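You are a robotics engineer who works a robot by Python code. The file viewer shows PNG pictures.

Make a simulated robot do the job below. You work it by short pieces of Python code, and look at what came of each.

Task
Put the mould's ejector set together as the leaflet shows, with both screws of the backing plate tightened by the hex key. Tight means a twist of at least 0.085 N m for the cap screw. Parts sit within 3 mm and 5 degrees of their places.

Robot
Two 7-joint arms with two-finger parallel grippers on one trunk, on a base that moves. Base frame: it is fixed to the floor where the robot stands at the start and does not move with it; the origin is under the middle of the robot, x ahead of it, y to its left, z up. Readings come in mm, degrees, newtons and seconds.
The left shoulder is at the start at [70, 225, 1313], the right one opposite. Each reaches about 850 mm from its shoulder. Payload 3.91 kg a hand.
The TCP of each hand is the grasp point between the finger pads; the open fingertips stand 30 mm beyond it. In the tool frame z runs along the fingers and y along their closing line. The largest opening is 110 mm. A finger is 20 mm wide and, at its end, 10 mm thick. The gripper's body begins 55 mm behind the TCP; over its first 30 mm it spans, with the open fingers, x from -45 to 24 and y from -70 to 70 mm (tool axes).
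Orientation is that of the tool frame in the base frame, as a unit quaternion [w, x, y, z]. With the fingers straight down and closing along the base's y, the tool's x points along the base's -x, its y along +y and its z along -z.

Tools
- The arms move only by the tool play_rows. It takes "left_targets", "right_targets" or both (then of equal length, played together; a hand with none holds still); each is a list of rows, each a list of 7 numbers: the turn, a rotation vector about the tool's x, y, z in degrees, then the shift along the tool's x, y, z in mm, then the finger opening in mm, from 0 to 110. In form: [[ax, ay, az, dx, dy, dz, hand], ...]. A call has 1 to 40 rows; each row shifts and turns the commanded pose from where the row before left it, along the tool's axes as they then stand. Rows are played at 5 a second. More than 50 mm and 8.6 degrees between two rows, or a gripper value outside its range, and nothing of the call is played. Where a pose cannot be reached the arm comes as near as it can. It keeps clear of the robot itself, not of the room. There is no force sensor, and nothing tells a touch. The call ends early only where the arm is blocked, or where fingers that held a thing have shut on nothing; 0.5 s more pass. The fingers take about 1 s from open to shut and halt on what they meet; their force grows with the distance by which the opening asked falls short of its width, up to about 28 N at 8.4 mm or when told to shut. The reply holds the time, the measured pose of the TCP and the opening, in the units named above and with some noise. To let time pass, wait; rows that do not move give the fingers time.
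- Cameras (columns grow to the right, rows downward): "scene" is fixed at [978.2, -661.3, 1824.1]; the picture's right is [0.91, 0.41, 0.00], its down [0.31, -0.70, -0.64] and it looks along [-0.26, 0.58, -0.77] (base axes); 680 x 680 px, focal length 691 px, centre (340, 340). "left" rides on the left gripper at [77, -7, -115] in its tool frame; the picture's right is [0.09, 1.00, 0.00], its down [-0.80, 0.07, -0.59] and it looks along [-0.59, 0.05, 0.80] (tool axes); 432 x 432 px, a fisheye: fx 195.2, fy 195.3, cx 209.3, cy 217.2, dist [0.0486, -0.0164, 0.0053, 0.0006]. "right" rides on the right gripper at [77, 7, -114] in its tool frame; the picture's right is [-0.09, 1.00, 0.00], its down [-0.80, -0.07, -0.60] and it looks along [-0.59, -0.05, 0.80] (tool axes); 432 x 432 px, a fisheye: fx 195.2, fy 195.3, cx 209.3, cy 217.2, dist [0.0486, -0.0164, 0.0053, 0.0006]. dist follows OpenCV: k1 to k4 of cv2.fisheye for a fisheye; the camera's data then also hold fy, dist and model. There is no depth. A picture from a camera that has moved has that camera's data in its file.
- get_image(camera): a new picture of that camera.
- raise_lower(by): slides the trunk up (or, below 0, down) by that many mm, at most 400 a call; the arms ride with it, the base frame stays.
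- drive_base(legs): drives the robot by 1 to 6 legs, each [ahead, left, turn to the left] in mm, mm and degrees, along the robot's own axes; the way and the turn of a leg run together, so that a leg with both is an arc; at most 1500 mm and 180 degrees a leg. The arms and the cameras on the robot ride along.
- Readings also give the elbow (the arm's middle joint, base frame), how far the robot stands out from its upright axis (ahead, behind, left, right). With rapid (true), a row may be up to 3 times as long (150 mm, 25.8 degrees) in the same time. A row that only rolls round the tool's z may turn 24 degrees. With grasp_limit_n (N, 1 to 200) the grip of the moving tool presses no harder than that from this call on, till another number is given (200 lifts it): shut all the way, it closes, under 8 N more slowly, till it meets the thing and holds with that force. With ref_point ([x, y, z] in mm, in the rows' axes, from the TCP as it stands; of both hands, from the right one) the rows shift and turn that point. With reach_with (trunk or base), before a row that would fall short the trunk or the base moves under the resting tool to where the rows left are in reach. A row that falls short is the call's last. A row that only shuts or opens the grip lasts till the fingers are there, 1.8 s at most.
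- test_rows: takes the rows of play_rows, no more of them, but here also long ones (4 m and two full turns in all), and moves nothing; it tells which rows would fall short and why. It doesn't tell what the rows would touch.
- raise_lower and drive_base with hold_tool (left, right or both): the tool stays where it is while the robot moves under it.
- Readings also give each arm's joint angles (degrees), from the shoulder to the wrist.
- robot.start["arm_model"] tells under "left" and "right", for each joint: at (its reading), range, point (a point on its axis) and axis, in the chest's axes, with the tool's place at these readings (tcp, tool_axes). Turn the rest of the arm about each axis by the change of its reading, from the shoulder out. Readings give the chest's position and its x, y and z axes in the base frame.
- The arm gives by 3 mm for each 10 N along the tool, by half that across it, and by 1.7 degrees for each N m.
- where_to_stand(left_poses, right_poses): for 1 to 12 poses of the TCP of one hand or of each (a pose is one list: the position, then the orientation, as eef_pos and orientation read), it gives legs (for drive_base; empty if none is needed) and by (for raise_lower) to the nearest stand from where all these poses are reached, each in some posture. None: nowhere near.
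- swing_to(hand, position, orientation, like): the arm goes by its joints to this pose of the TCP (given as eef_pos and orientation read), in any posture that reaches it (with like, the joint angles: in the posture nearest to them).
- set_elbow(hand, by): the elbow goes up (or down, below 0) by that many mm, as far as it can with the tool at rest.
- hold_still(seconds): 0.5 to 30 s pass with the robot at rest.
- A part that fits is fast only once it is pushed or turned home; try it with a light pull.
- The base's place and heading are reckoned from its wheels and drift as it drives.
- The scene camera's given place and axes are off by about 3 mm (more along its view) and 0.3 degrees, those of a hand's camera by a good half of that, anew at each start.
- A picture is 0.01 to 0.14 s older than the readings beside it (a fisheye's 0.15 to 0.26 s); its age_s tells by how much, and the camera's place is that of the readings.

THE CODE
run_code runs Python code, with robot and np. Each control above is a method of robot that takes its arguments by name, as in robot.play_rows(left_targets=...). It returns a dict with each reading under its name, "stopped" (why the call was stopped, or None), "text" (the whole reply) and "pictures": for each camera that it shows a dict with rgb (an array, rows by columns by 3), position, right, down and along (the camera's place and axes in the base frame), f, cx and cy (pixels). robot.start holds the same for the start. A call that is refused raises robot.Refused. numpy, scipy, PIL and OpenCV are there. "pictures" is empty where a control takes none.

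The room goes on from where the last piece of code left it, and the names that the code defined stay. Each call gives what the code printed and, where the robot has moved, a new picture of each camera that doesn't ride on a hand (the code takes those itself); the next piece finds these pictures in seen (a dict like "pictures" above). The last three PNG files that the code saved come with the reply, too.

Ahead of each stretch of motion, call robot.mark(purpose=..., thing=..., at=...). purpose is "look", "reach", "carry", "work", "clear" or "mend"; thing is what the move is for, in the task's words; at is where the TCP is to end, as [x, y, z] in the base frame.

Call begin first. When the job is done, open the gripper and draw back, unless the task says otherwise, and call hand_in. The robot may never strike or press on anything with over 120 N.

Request:
begin()

```text
The code runs in /workdir/runs/start0.
clock: 0.0
left_eef_pos: [413.7, 251.3, 1197.6]
left_orientation: [0.0, 0.0, 1.0, 0.001]
left_grip_width: 109.8
left_joint angles: [-24.7, 134.9, 38.8, 119.3, -72.2, 36.5, 150.0]
left_elbow: [176.9, 430.5, 1506.9]
right_eef_pos: [351.4, -134.6, 1249.9]
right_orientation: [0.0, -0.001, 1.0, 0.001]
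right_grip_width: 109.9
right_joint angles: [143.4, 40.1, -105.6, 125.2, -83.7, 44.0, 171.9]
right_elbow: [218.7, -404.1, 1503.7]
trunk travel left (down, up): [-808.0, 132.0]
robot x, y, heading: [-0.5, 0.3, -0.2]
stands out: [466.0, 265.0, 509.0, 473.0]
chest position: [4.8, -0.2, 1312.8]
chest axes: [[1.0, 0.0, -0.0032], [0.0, 1.0, -0.0004], [0.0032, 0.0004, 1.0]]
at 0 s; pictures: scene
```

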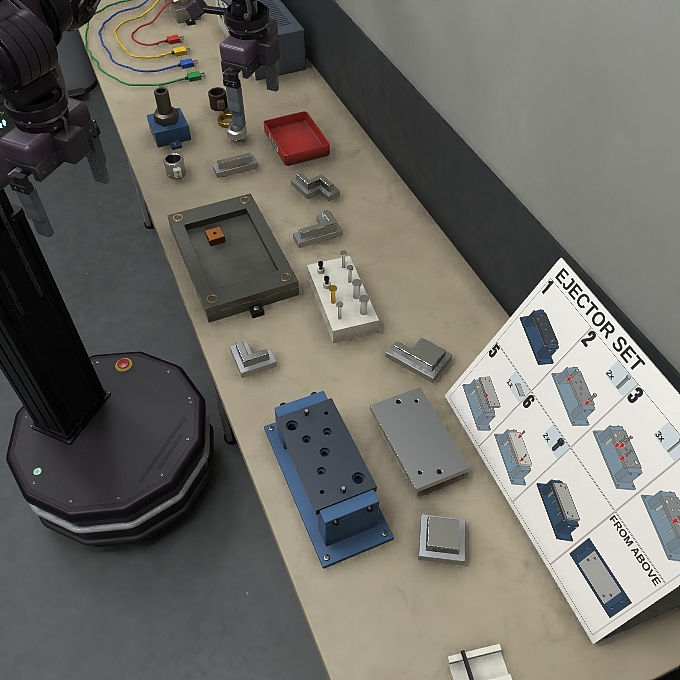

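```python
from PIL import Image
import cv2, json
print(robot.start.keys())
print(robot.start['arm_model'])
def grab(c):
    r=robot.get_image(camera=c); return r['pictures'][c]
P={c:grab(c) for c in ['scene','left','right']}
for c in P:
    print(c,{k:v for k,v in P[c].items() if k!='rgb'})
Image.fromarray(P['scene']['rgb']).resize((1700,1700),Image.LANCZOS).save('s.png')
Image.fromarray(P['left']['rgb']).resize((1296,1296),Image.LANCZOS).save('l.png')
Image.fromarray(P['right']['rgb']).resize((1296,1296),Image.LANCZOS).save('r.png')
```

```text
dict_keys(['stopped', 'text', 'clock', 'left_eef_pos', 'left_orientation', 'left_grip_width', 'left_joint angles', 'left_elbow', 'right_eef_pos', 'right_orientation', 'right_grip_width', 'right_joint angles', 'right_elbow', 'trunk travel left (down, up)', 'robot x, y, heading', 'stands out', 'chest position', 'chest axes', 'pictures', 'arm_model'])
{'left': {'at': [-24.66, 134.85, 38.85, 119.3, -72.22, 36.52, 149.98], 'range': [[-66.0, 170.0], [-23.0, 147.0], [-147.0, 147.0], [2.0, 144.0], [-84.0, 84.0], [-115.0, 115.0], [-172.0, 172.0]], 'point': [[65.7, 154.5, 0.5], [65.7, 224.5, 0.5], [92.0, 288.3, 58.3], [171.3, 428.2, 194.8], [366.3, 227.5, 137.6], [405.3, 250.0, 77.6], [405.7, 250.1, 22.6]], 'axis': [[0.0, -1.0, -0.0004], [0.9101, 0.0002, -0.4143], [-0.2922, -0.7087, -0.6422], [0.3421, 0.5496, -0.7622], [-0.6919, -0.4015, -0.6001], [-0.501, 0.8654, -0.0014], [-0.0061, -0.0018, 1.0]], 'slides': [False, False, False, False, False, False, False], 'tcp': [406.5, 250.3, -112.4], 'tool_axes': [[-1.0, -0.0008, -0.0061], [-0.0009, 1.0, 0.0018], [0.0061, 0.0018, -1.0]]}, 'right': {'at': [143.37, 40.06, -105.63, 125.19, -83.68, 43.98, 171.91], 'range': [[-66.0, 170.0], [-23.0, 147.0], [-147.0, 147.0], [2.0, 144.0], [-84.0, 84.0], [-115.0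, 115.0], [-172.0, 172.0]], 'point': [[65.7, -155.5, 0.3], [65.7, -225.5, 0.3], [106.7, -283.5, 55.7], [213.8, -403.9, 191.7], [289.6, -128.5, 183.5], [341.4, -135.9, 129.9], [341.7, -135.8, 74.9]], 'axis': [[0.0, -1.0, -0.0004], [0.8044, 0.0002, -0.594], [0.4547, -0.6438, 0.6155], [-0.6717, 0.2059, 0.7116], [0.7086, -0.1014, 0.6983], [0.1407, 0.9901, 0.001], [0.0055, 0.0003, -1.0]], 'slides': [False, False, False, False, False, False, False], 'tcp': [342.5, -135.8, -60.1], 'tool_axes': [[-1.0, -0.0001, -0.0055], [-0.0001, 1.0, 0.0003], [0.0055, 0.0003, -1.0]]}}
scene {'position': array([ 978.2, -661.3, 1824.1]), 'right': array([0.9132, 0.4074, 0.    ]), 'down': array([ 0.3144, -0.7046, -0.6361]), 'along': array([-0.2592,  0.5809, -0.7716]), 'f': 691.1, 'cx': 340.0, 'cy': 340.0, 'age_s': 0.09}
left {'position': array([ 336.9,  245.4, 1312. ]), 'right': array([-9.000e-02,  9.959e-01,  9.000e-04]), 'down': array([0.8023, 0.072 , 0.5926]), 'along': array([ 0.5902,  0.0541, -0.8055]), 'f': 195.2, 'cx': 209.3, 'cy': 217.2, 'fy': 195.3, 'dist': array([ 0.0486, -0.0164,  0.0053,  0.0006]), 'model': 'fisheye', 'age_s': 0.192}
right {'position': array([ 274.2, -126.1, 1364.7]), 'right': array([ 0.0878,  0.9961, -0.    ]), 'down': array([ 0.8019, -0.0706,  0.5932]), 'along': array([ 0.591 , -0.0521, -0.8051]), 'f': 195.2, 'cx': 209.3, 'cy': 217.2, 'fy': 195.3, 'dist': array([ 0.0486, -0.0164,  0.0053,  0.0006]), 'model': 'fisheye', 'age_s': 0.216}
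at 0 s; pictures: s.png, l.png, r.png
```

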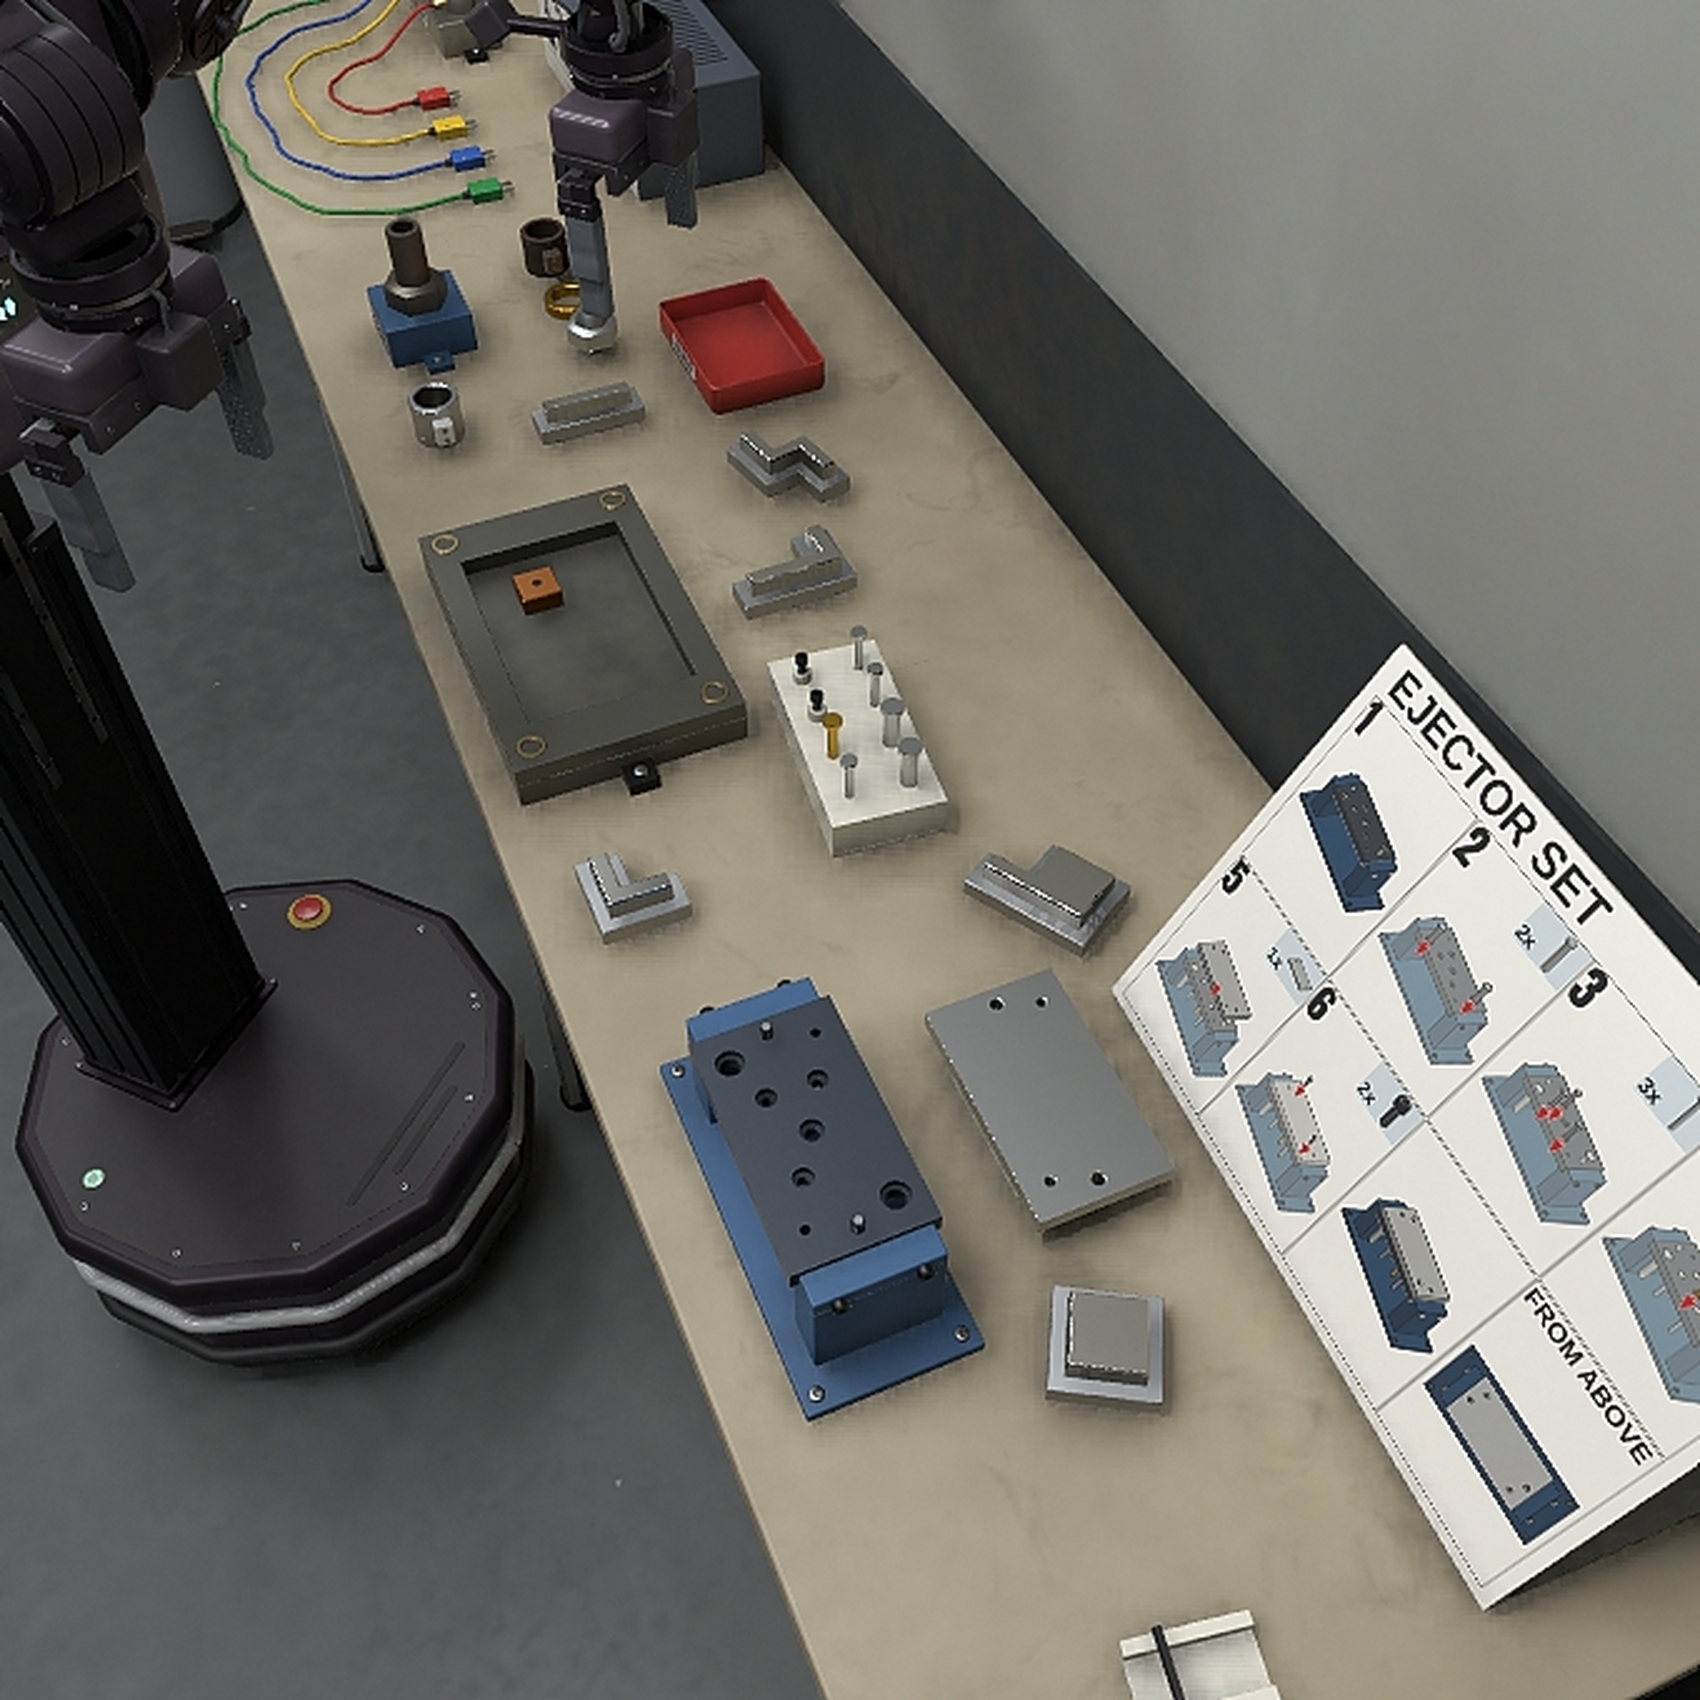

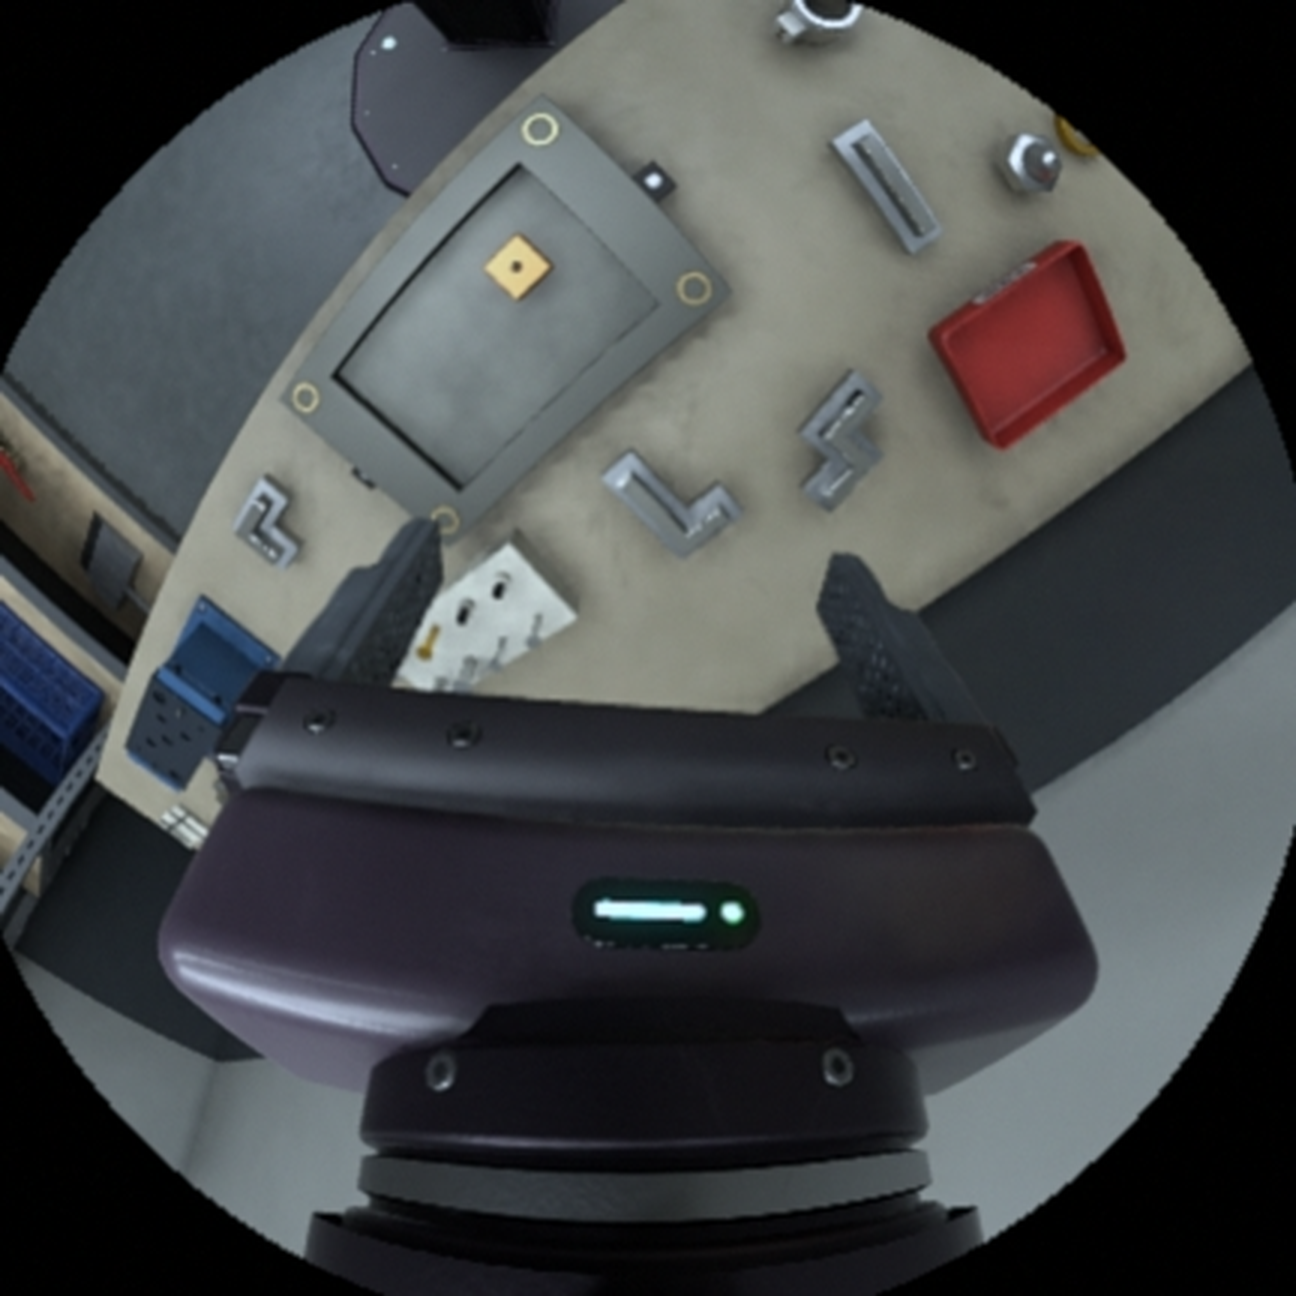

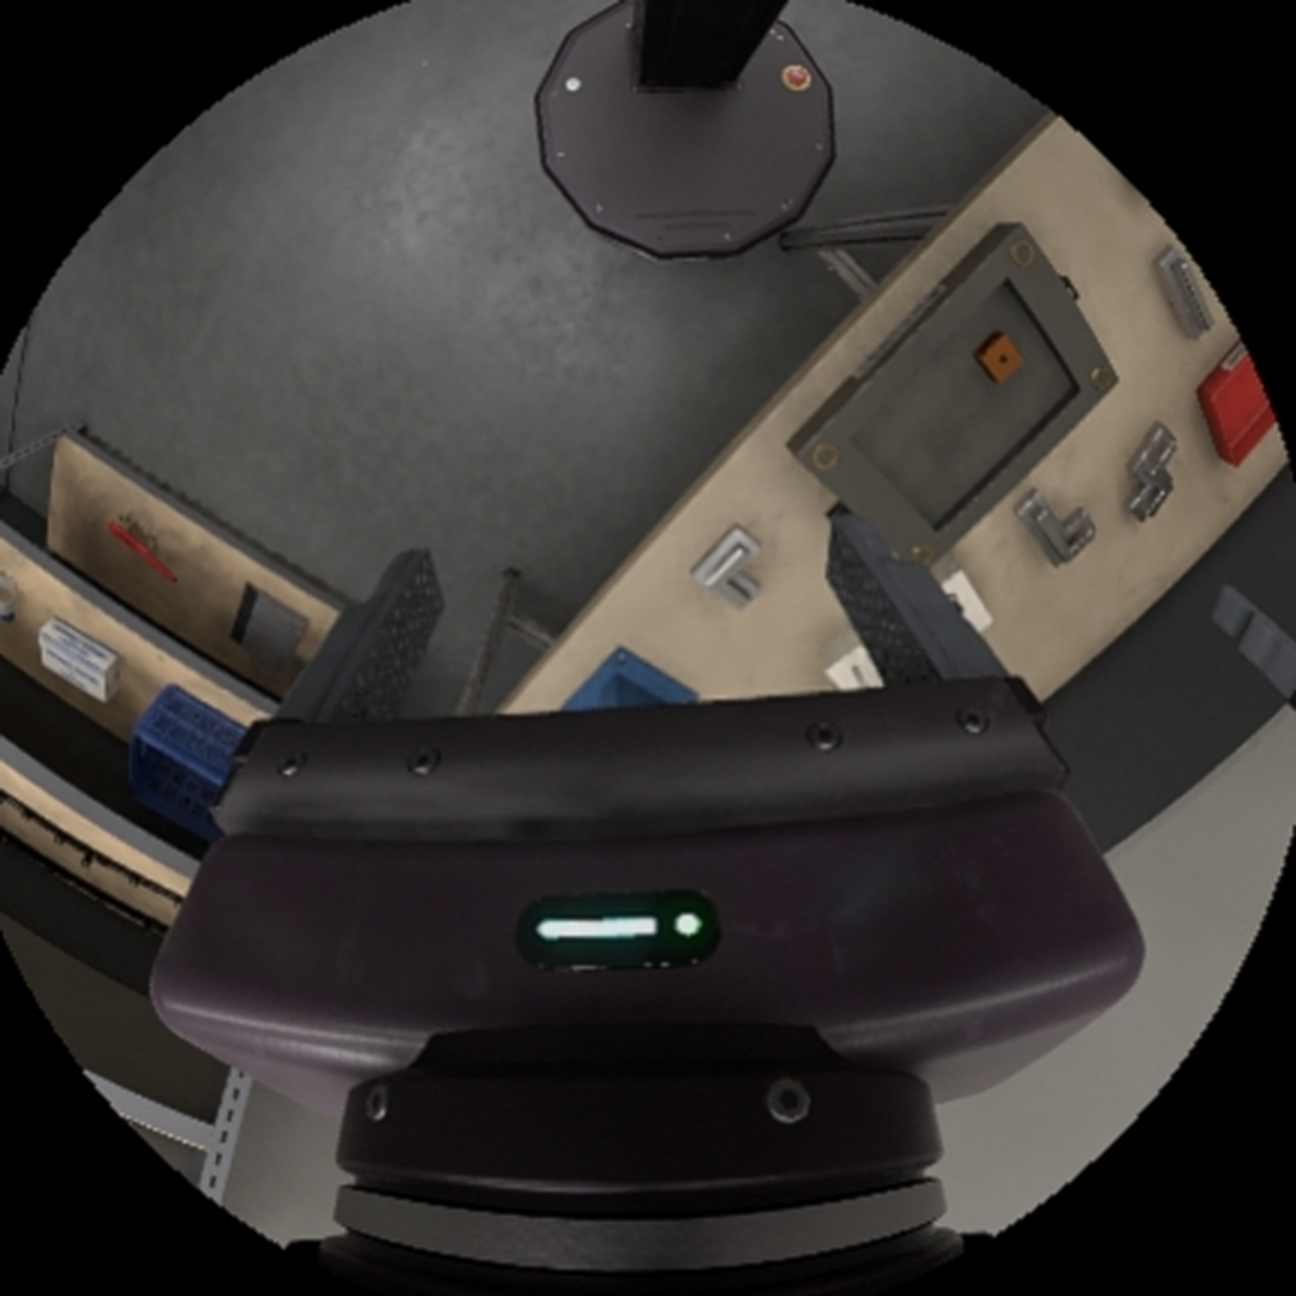

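```python
from scipy.spatial.transform import Rotation as Rot
def avg(c,n=8):
    ps=[grab(c) for _ in range(n)]
    p=dict(ps[-1]); p['rgb']=np.mean([q['rgb'].astype(float) for q in ps],0)
    for k in ['position','right','down','along']: p[k]=np.mean([q[k] for q in ps],0)
    return p
def crop(p,x0,y0,x1,y1,s,fn,gain=1.0,gamma=1.0):
    im=np.clip(p['rgb'][y0:y1,x0:x1].astype(float)*gain,0,255)
    im=(255*(im/255)**gamma).astype(np.uint8)
    Image.fromarray(im).resize((int((x1-x0)*s),int((y1-y0)*s)),Image.BICUBIC).save(fn)
S0=avg('scene',16)
crop(S0,440,250,680,650,5,'a.png')
crop(S0,290,230,410,360,12,'b.png')
crop(S0,250,370,490,590,7,'c.png')
print(robot.get_image(camera='scene')['text'])
```

```text
taken
at 0 s; pictures: a.png, b.png, c.png
```

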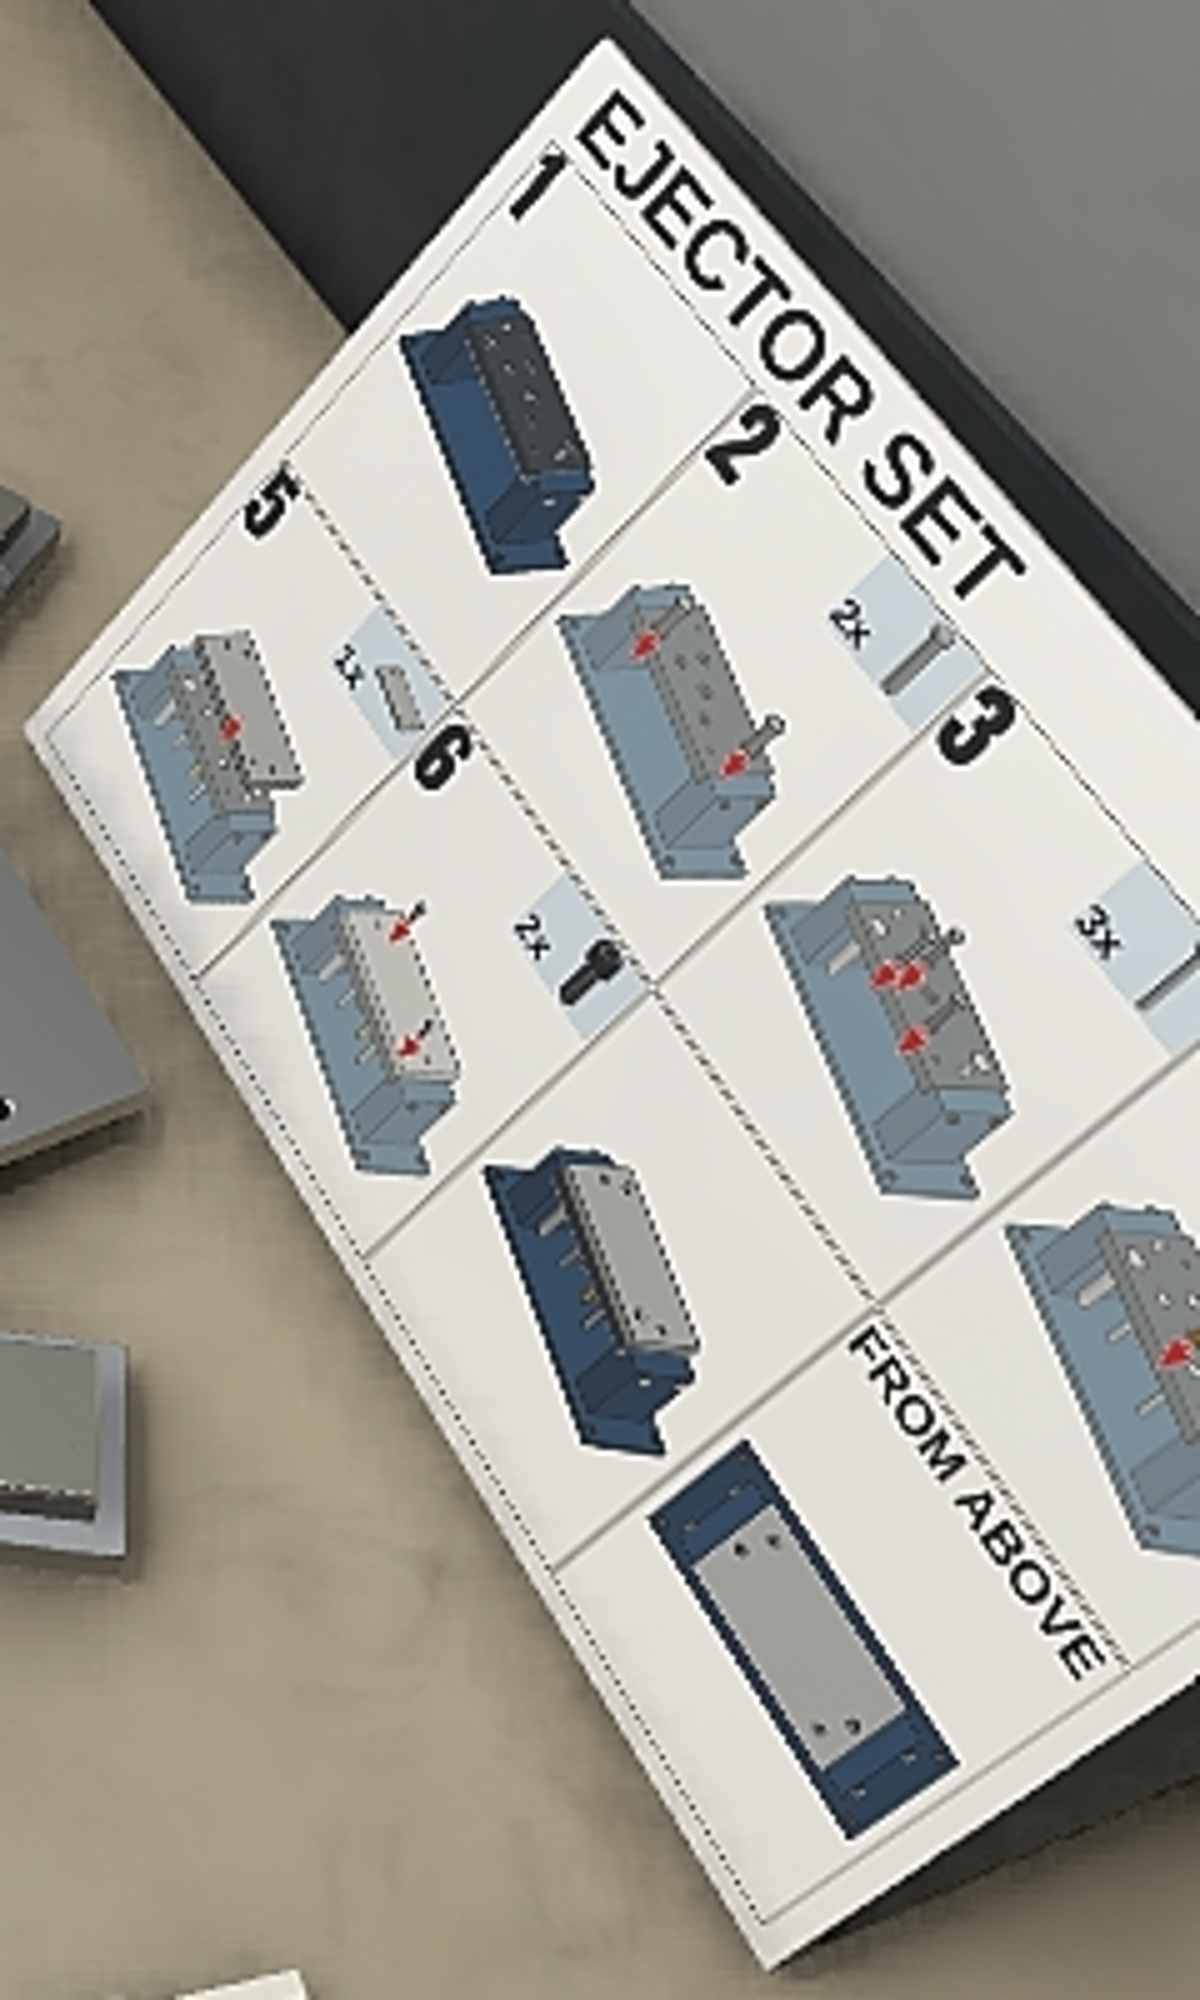

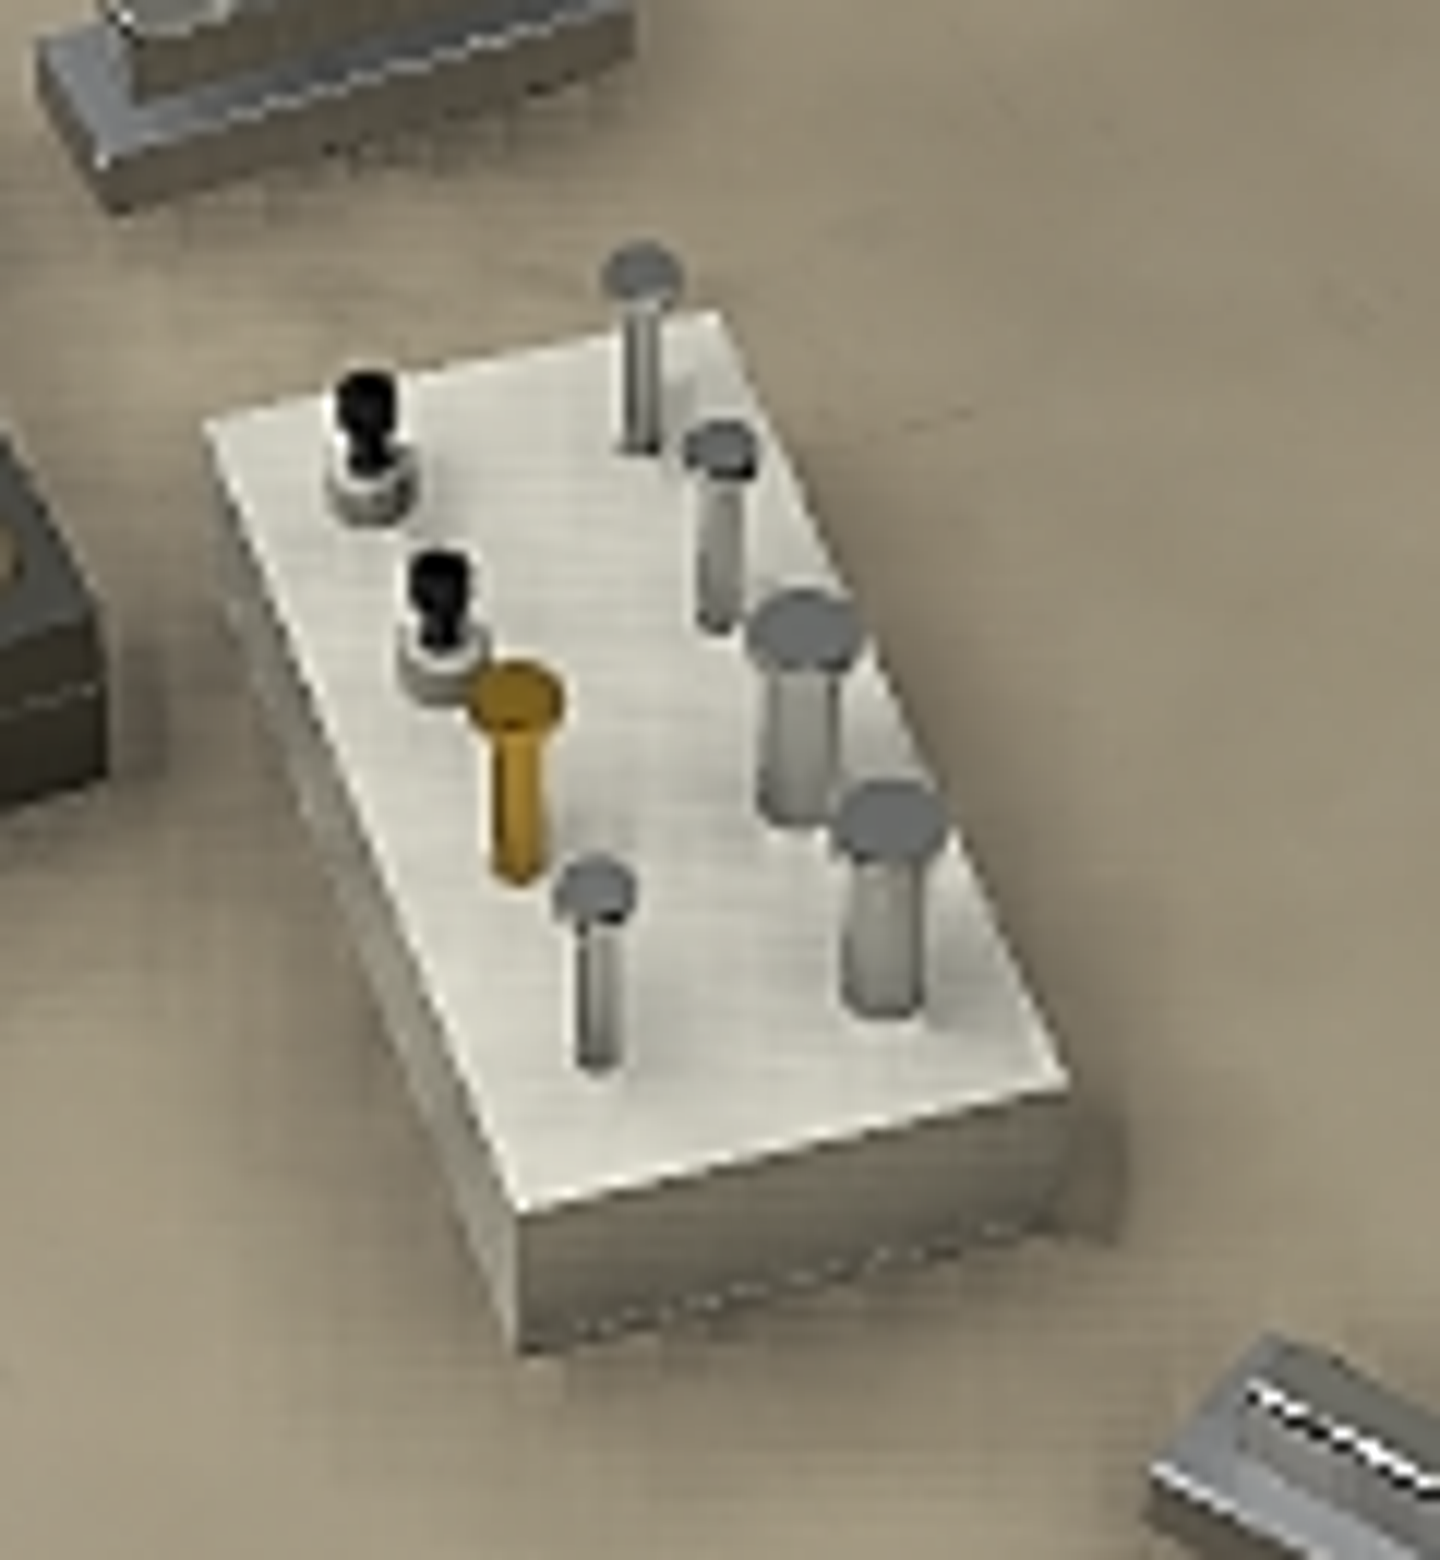

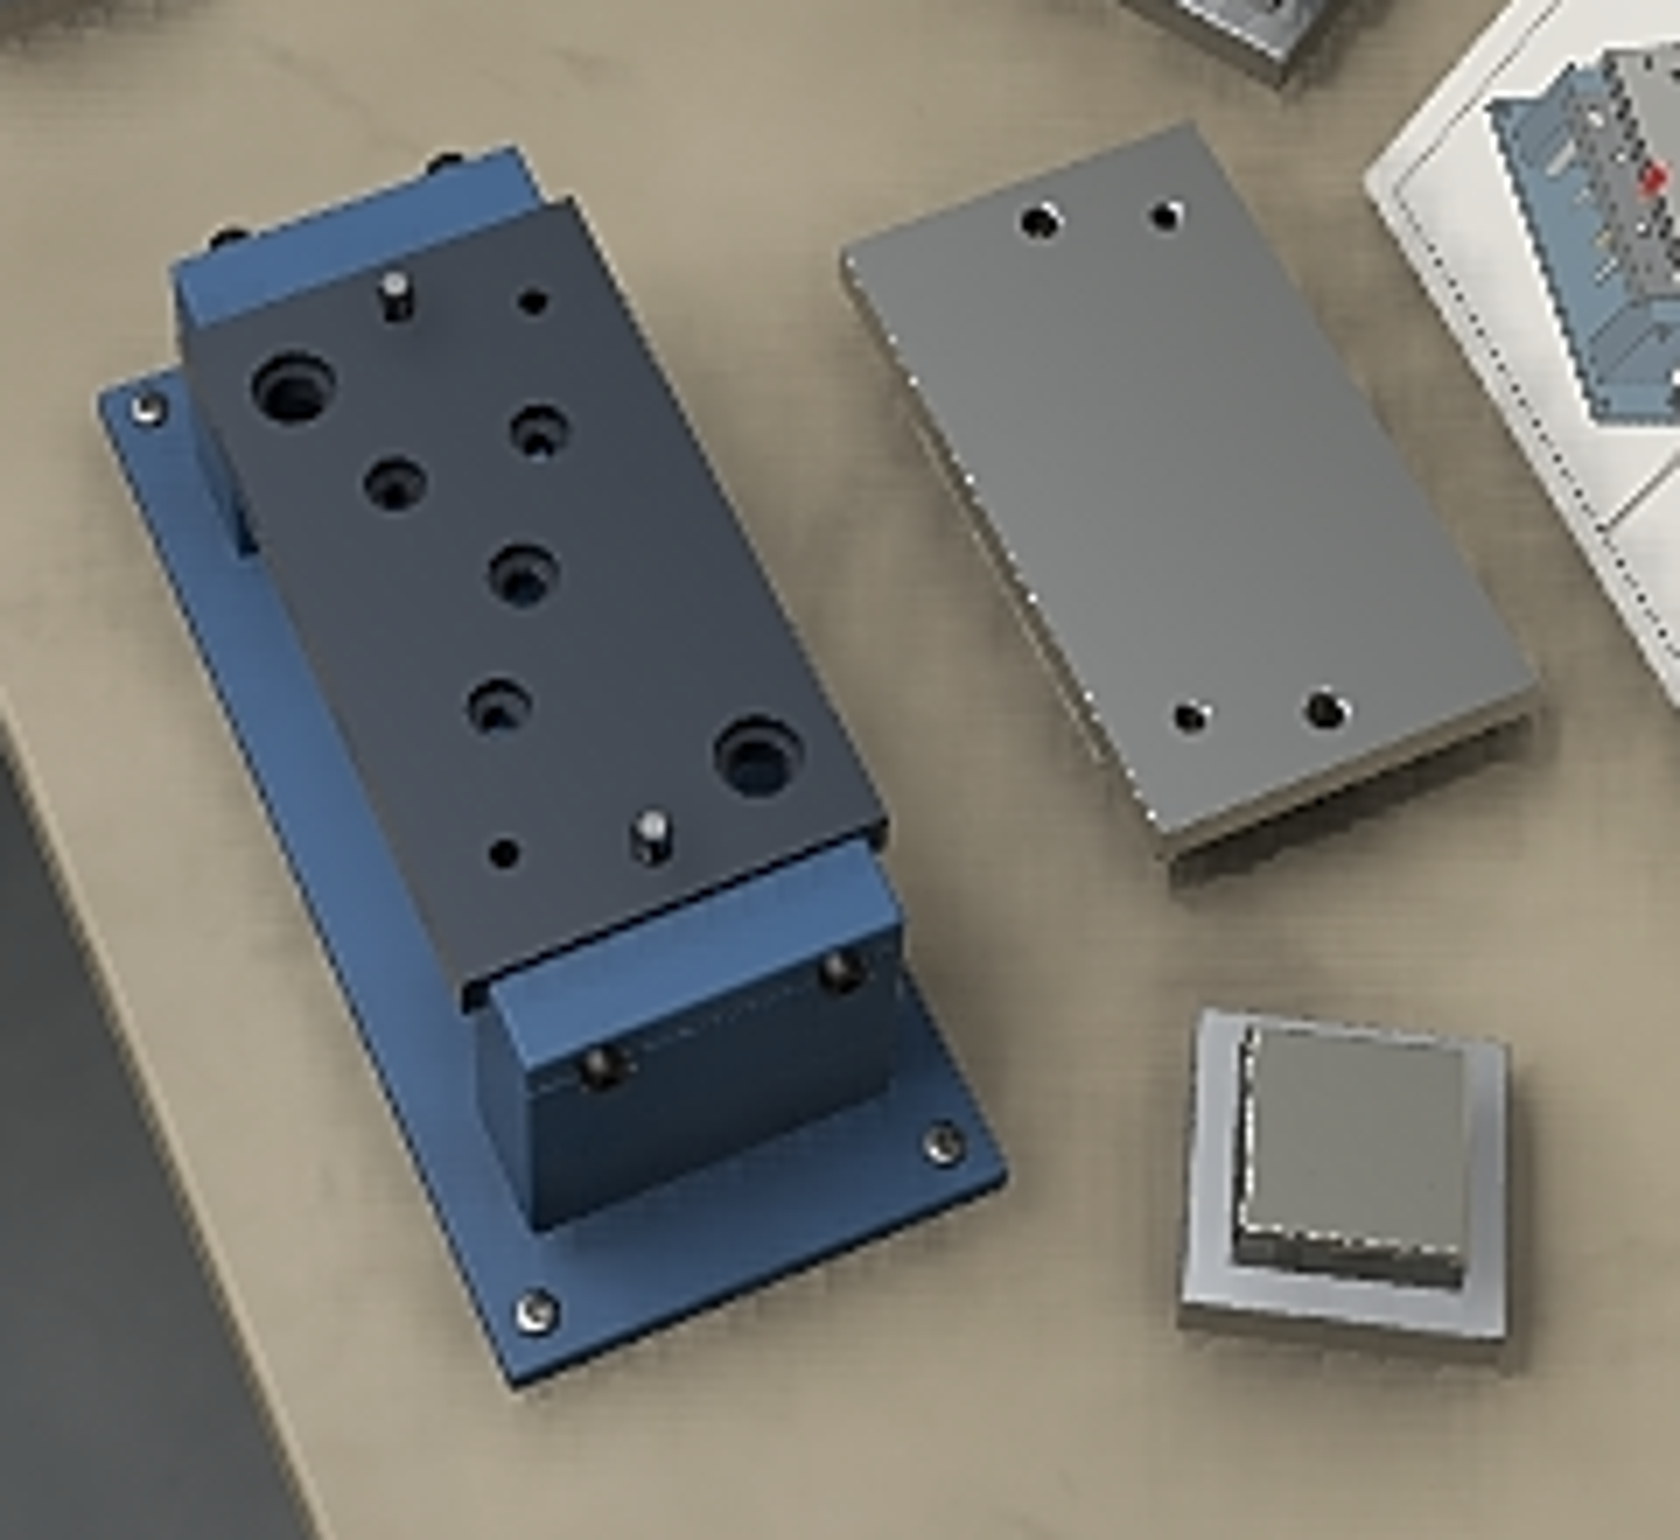

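```python
def ray(p,u,v):
    if p.get('model')=='fisheye':
        x=(u-p['cx'])/p['f']; y=(v-p['cy'])/p['fy']; td=np.hypot(x,y); k=p['dist']; t=td
        for _ in range(20):
            f=t*(1+k[0]*t**2+k[1]*t**4+k[2]*t**6+k[3]*t**8)-td
            t-=f/(1+3*k[0]*t**2+5*k[1]*t**4+7*k[2]*t**6+9*k[3]*t**8)
        s=np.sin(t)/max(td,1e-9); d=np.array([x*s,y*s,np.cos(t)])
    else:
        d=np.array([(u-p['cx'])/p['f'],(v-p['cy'])/p['f'],1.])
    w=d[0]*p['right']+d[1]*p['down']+d[2]*p['along']
    return w/np.linalg.norm(w)
def proj(p,X):
    X=np.asarray(X,float); d=X-p['position']
    x=d@p['right'];y=d@p['down'];z=d@p['along']
    if p.get('model')=='fisheye':
        r=np.hypot(x,y); t=np.arctan2(r,z); k=p['dist']
        td=t*(1+k[0]*t**2+k[1]*t**4+k[2]*t**6+k[3]*t**8)
        s=td/np.maximum(r,1e-9)
        return np.stack([p['cx']+p['f']*x*s,p['cy']+p['fy']*y*s],-1)
    return np.stack([p['cx']+p['f']*x/z,p['cy']+p['f']*y/z],-1)
def onz(p,u,v,z):
    d=ray(p,u,v); return p['position']+d*(z-p['position'][2])/d[2]
def tri(obs):
    A=np.zeros((3,3));b=np.zeros(3)
    for p,u,v in obs:
        d=ray(p,u,v);M=np.eye(3)-np.outer(d,d);A+=M;b+=M@p['position']
    X=np.linalg.solve(A,b)
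    return X,[np.round(proj(p,X)-[u,v],2) for p,u,v in obs]
np.set_printoptions(precision=2,suppress=True,linewidth=150)
L0=avg('left',8);R0=avg('right',8)
def z3(u,v): return ((u+.5)/3-.5,(v+.5)/3-.5)
def z25(u,v): return ((u+.5)/2.5-.5,(v+.5)/2.5-.5)
for s,l,r in [((444,543),(540,129),(1021,252)),((613,499),(694,288),(1101,378)),((531,746),(305,397),(825,456)),((537,582),(516,267),(1003,359))]:
    print(tri([(S0,*z25(*s)),(L0,*z3(*l)),(R0,*z3(*r))]))
print(tri([(S0,*z25(678,1071)),(L0,*z3(203,606)),(R0,*z3(622,657))]))
src=np.float32([[440+607/5,250+35/5],[440+24/5,250+730/5],[440+770/5,250+1972/5],[440+1130/5,250+1668/5]])
# use grid points: row-line ends
src=np.float32([[440+553/5,250+145/5],[440+48/5,250+735/5],[440+765/5,250+1925/5],[440+1130/5,250+1668/5]])
dst=np.float32([[50,150],[50,1150],[1850,1150],[1850,650]])
H=cv2.getPerspectiveTransform(src,dst)
Image.fromarray(cv2.warpPerspective(S0['rgb'].astype(np.uint8),H,(1900,1200),flags=cv2.INTER_CUBIC)).save('a.png')
crop(S0,430,630,530,680,12,'b.png')
```

```text
(array([244.85, 183.85, 913.44]), [array([ 0.19, -0.16]), array([-0.01, -0.19]), array([-0.23,  0.04])])
(array([341.13, 287.47, 913.23]), [array([ 0.02, -0.24]), array([0.04, 0.03]), array([-0.23, -0.03])])
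(array([422.45,  19.83, 913.67]), [array([-0.07, -0.12]), array([0.11, 0.04]), array([-0.15,  0.03])])
(array([335.74, 174.69, 913.01]), [array([-0.01, -0.35]), array([ 0.17, -0.05]), array([-0.38,  0.07])])
(array([ 634.48, -163.75,  880.01]), [array([-0.34,  0.52]), array([-0.17,  0.25]), array([ 0.41, -0.16])])
at 0 s; pictures: a.png, b.png
```

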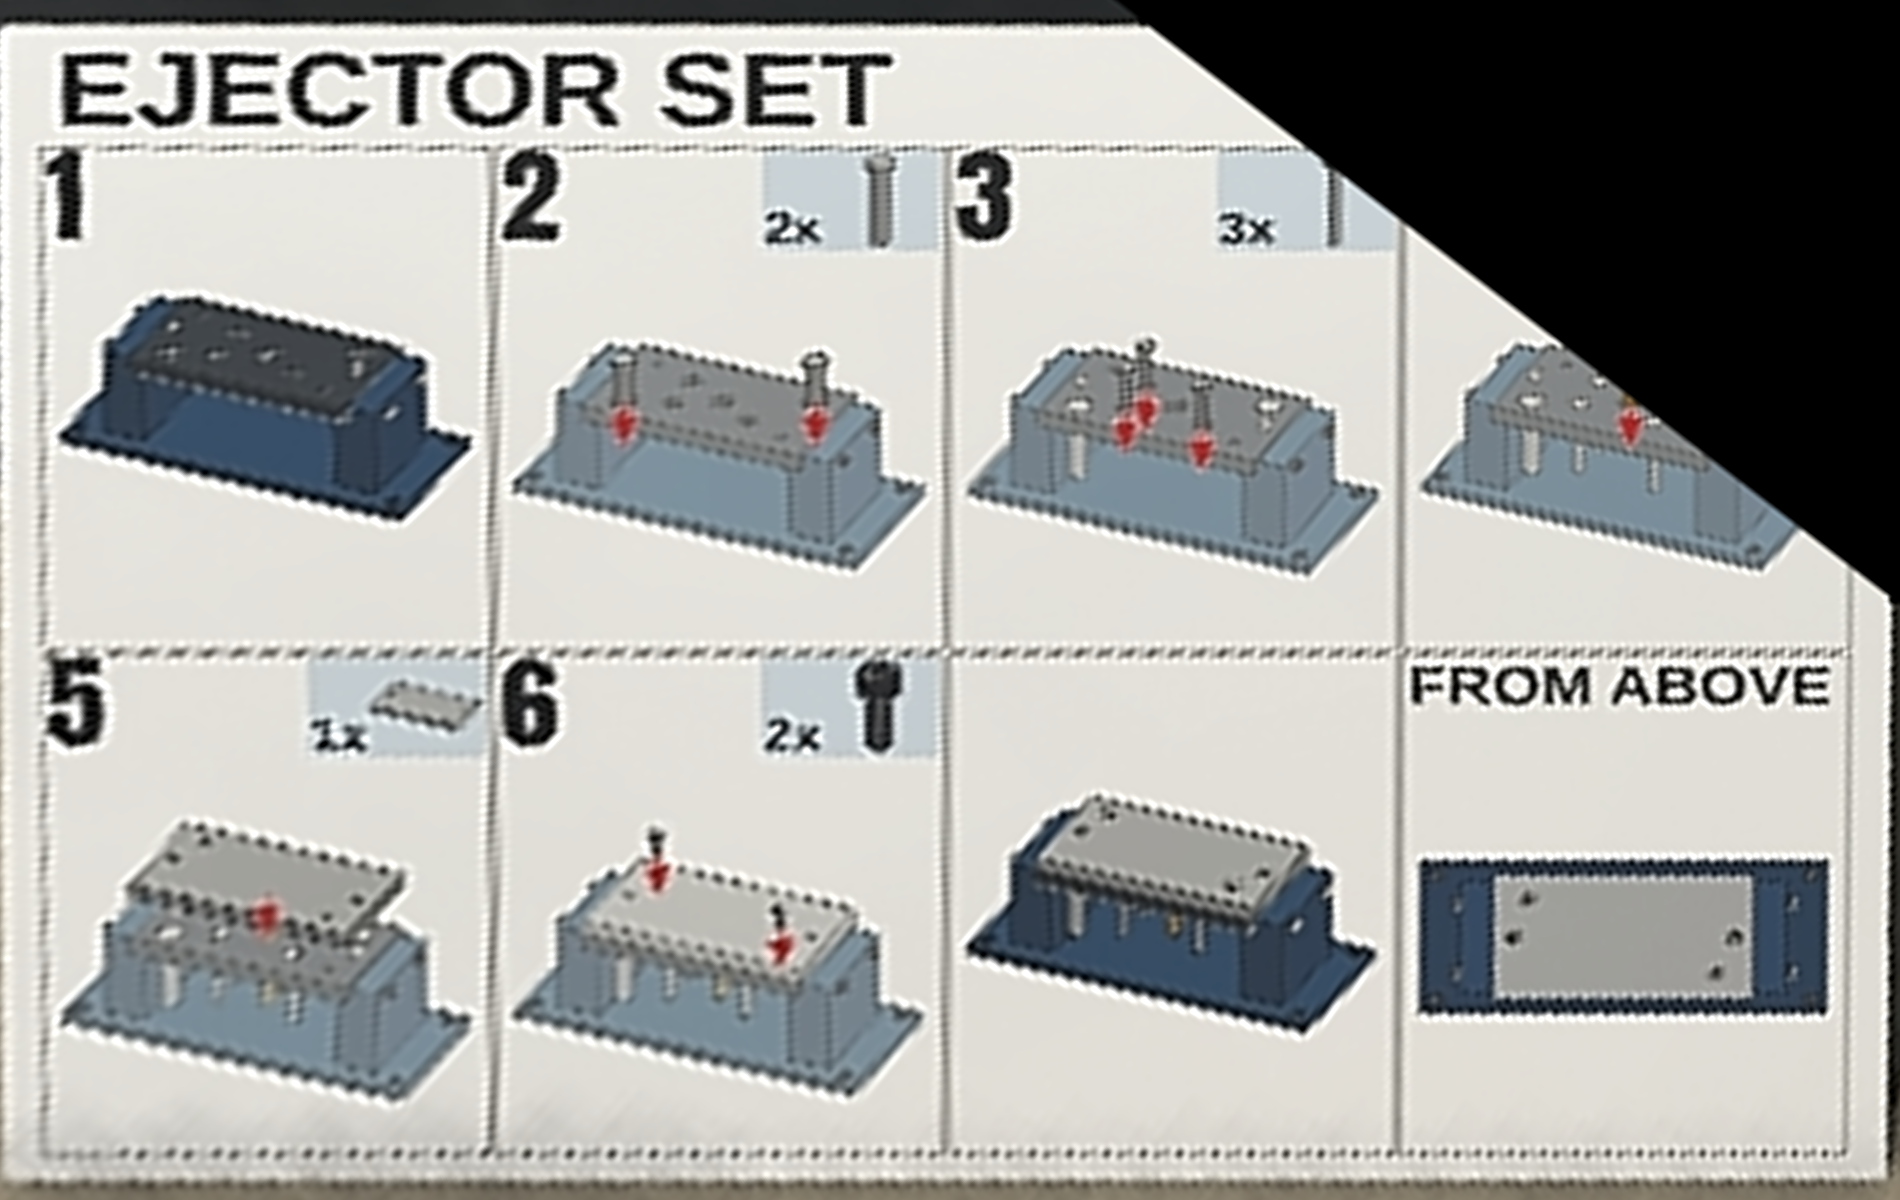

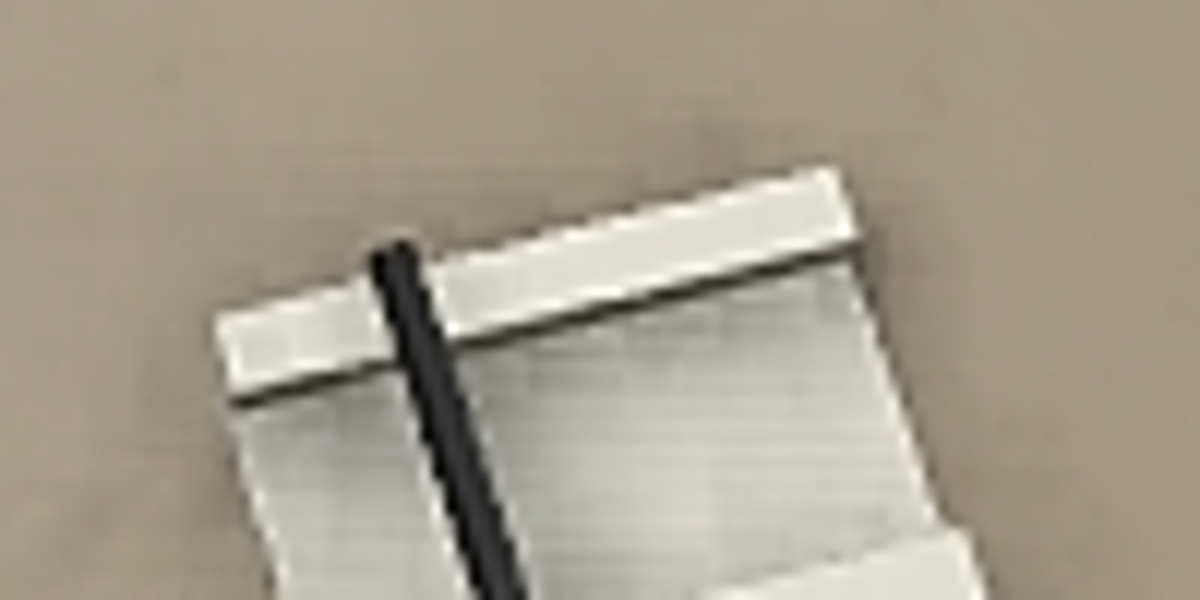

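```python
def cz(x0,y0,s): return lambda u,v:(x0+(u+.5)/s-.5,y0+(v+.5)/s-.5)
c=cz(250,370,7); b=cz(290,230,12); k=cz(430,630,12)
ZB=873
def height(p,bot,top,zb):
    B=onz(p,*bot,zb); zs=np.arange(zb,zb+300,.1)
    e=[np.linalg.norm(proj(p,[B[0],B[1],z])-top) for z in zs]; return B,zs[np.argmin(e)],min(e)
print('rack',height(S0,b(520,1355),b(522,1212),ZB))
print('fixture base',height(S0,c(515,1392),c(513,1378),ZB))
print('fixture',height(S0,c(538,1232),c(526,1070),ZB+5))
print('edge',onz(S0,*z25(826,1699),ZB),onz(S0,*z25(300,350),ZB))
print('back edge',onz(S0,*z25(1272,790),ZB),onz(S0,*z25(775,160),ZB))
for n,uv in dict(f1=c(513,1380),f2=c(1008,1170),f3=c(98,398)).items(): print(n,onz(S0,*uv,ZB+5))
for n,uv in dict(l1=(444.8,396),l2=(594,644)).items(): print(n,onz(S0,*uv,ZB))
for n,uv in dict(k1=k(215,318),k2=k(830,165),k3=k(392,245),k4=k(500,598)).items(): print(n,onz(S0,*uv,ZB+20))
for n,uv in dict(r1=b(203,425),r2=b(715,312),r3=b(1070,1082),r4=b(522,1212)).items(): print(n,onz(S0,*uv,ZB+32))
for n,uv in dict(p1=c(840,252),p2=c(1190,120),p3=c(1540,682),p4=c(1163,843)).items(): print(n,onz(S0,*uv,ZB+25))
for n,uv in dict(p1=c(190,335),p2=c(572,198),p3=c(890,818),p4=c(462,988)).items(): print(n,onz(S0,*uv,ZB+75))
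def ortho(p,ctr,z,w,h,s,ang=0,fn=None,gain=1,gamma=1):
    # picture: up = direction ang (deg), right = ang-90
    a=np.radians(ang); up=np.array([np.cos(a),np.sin(a),0]); rt=np.array([np.sin(a),-np.cos(a),0])
    W=int(w*s);Hh=int(h*s)
    uu,vv=np.meshgrid((np.arange(W)-W/2)/s,(np.arange(Hh)-Hh/2)/s)
    X=np.array([ctr[0],ctr[1],z])+uu[...,None]*rt-vv[...,None]*up
    q=proj(p,X).astype(np.float32)
    im=cv2.remap(p['rgb'].astype(np.float32),q[...,0],q[...,1],cv2.INTER_CUBIC)
    im=255*(np.clip(im*gain,0,255)/255)**gamma
    if fn: Image.fromarray(im.astype(np.uint8)).save(fn)
    return im
ortho(S0,[750,-180],ZB,1200,700,1.4,47.3,'a.png');
crop(L0,30,190,110,300,12,'b.png')
```

```text
rack (array([649.44,  44.4 , 873.  ]), np.float64(905.8000000000075), np.float64(0.34589550825586945))
fixture base (array([ 806.2 , -333.82,  873.  ]), np.float64(880.3000000000017), np.float64(0.17186464996665113))
fixture (array([ 797.4 , -303.55,  878.  ]), np.float64(954.3000000000173), np.float64(0.8335912513390035))
edge [ 874.72 -460.24  873.  ] [-60.65 399.94 873.  ]
back edge [917.77 233.65 873.  ] [196.91 891.85 873.  ]
f1 [ 805.72 -333.49  878.  ]
f2 [ 879.96 -252.21  878.  ]
f3 [ 621.53 -163.62  878.  ]
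l1 [868.15  15.31 873.  ]
l2 [1172.44 -280.74  873.  ]
k1 [1001.48 -379.09  893.  ]
k2 [1056.61 -337.65  893.  ]
k3 [1016.34 -364.47  893.  ]
k4 [1037.1  -393.09  893.  ]
r1 [536.45 172.9  905.  ]
r2 [599.94 229.35 905.  ]
r3 [712.96 100.92 905.  ]
r4 [649.67  45.22 905.  ]
p1 [766.37 -69.68 898.  ]
p2 [827.22  -1.7  898.  ]
p3 [ 946.71 -111.16  898.  ]
p4 [ 885.64 -180.16  898.  ]
p1 [ 658.47 -178.33  948.  ]
p2 [ 718.62 -112.42  948.  ]
p3 [ 838.94 -223.19  948.  ]
p4 [ 776.5  -291.09  948.  ]
at 0 s; pictures: a.png, b.png
```

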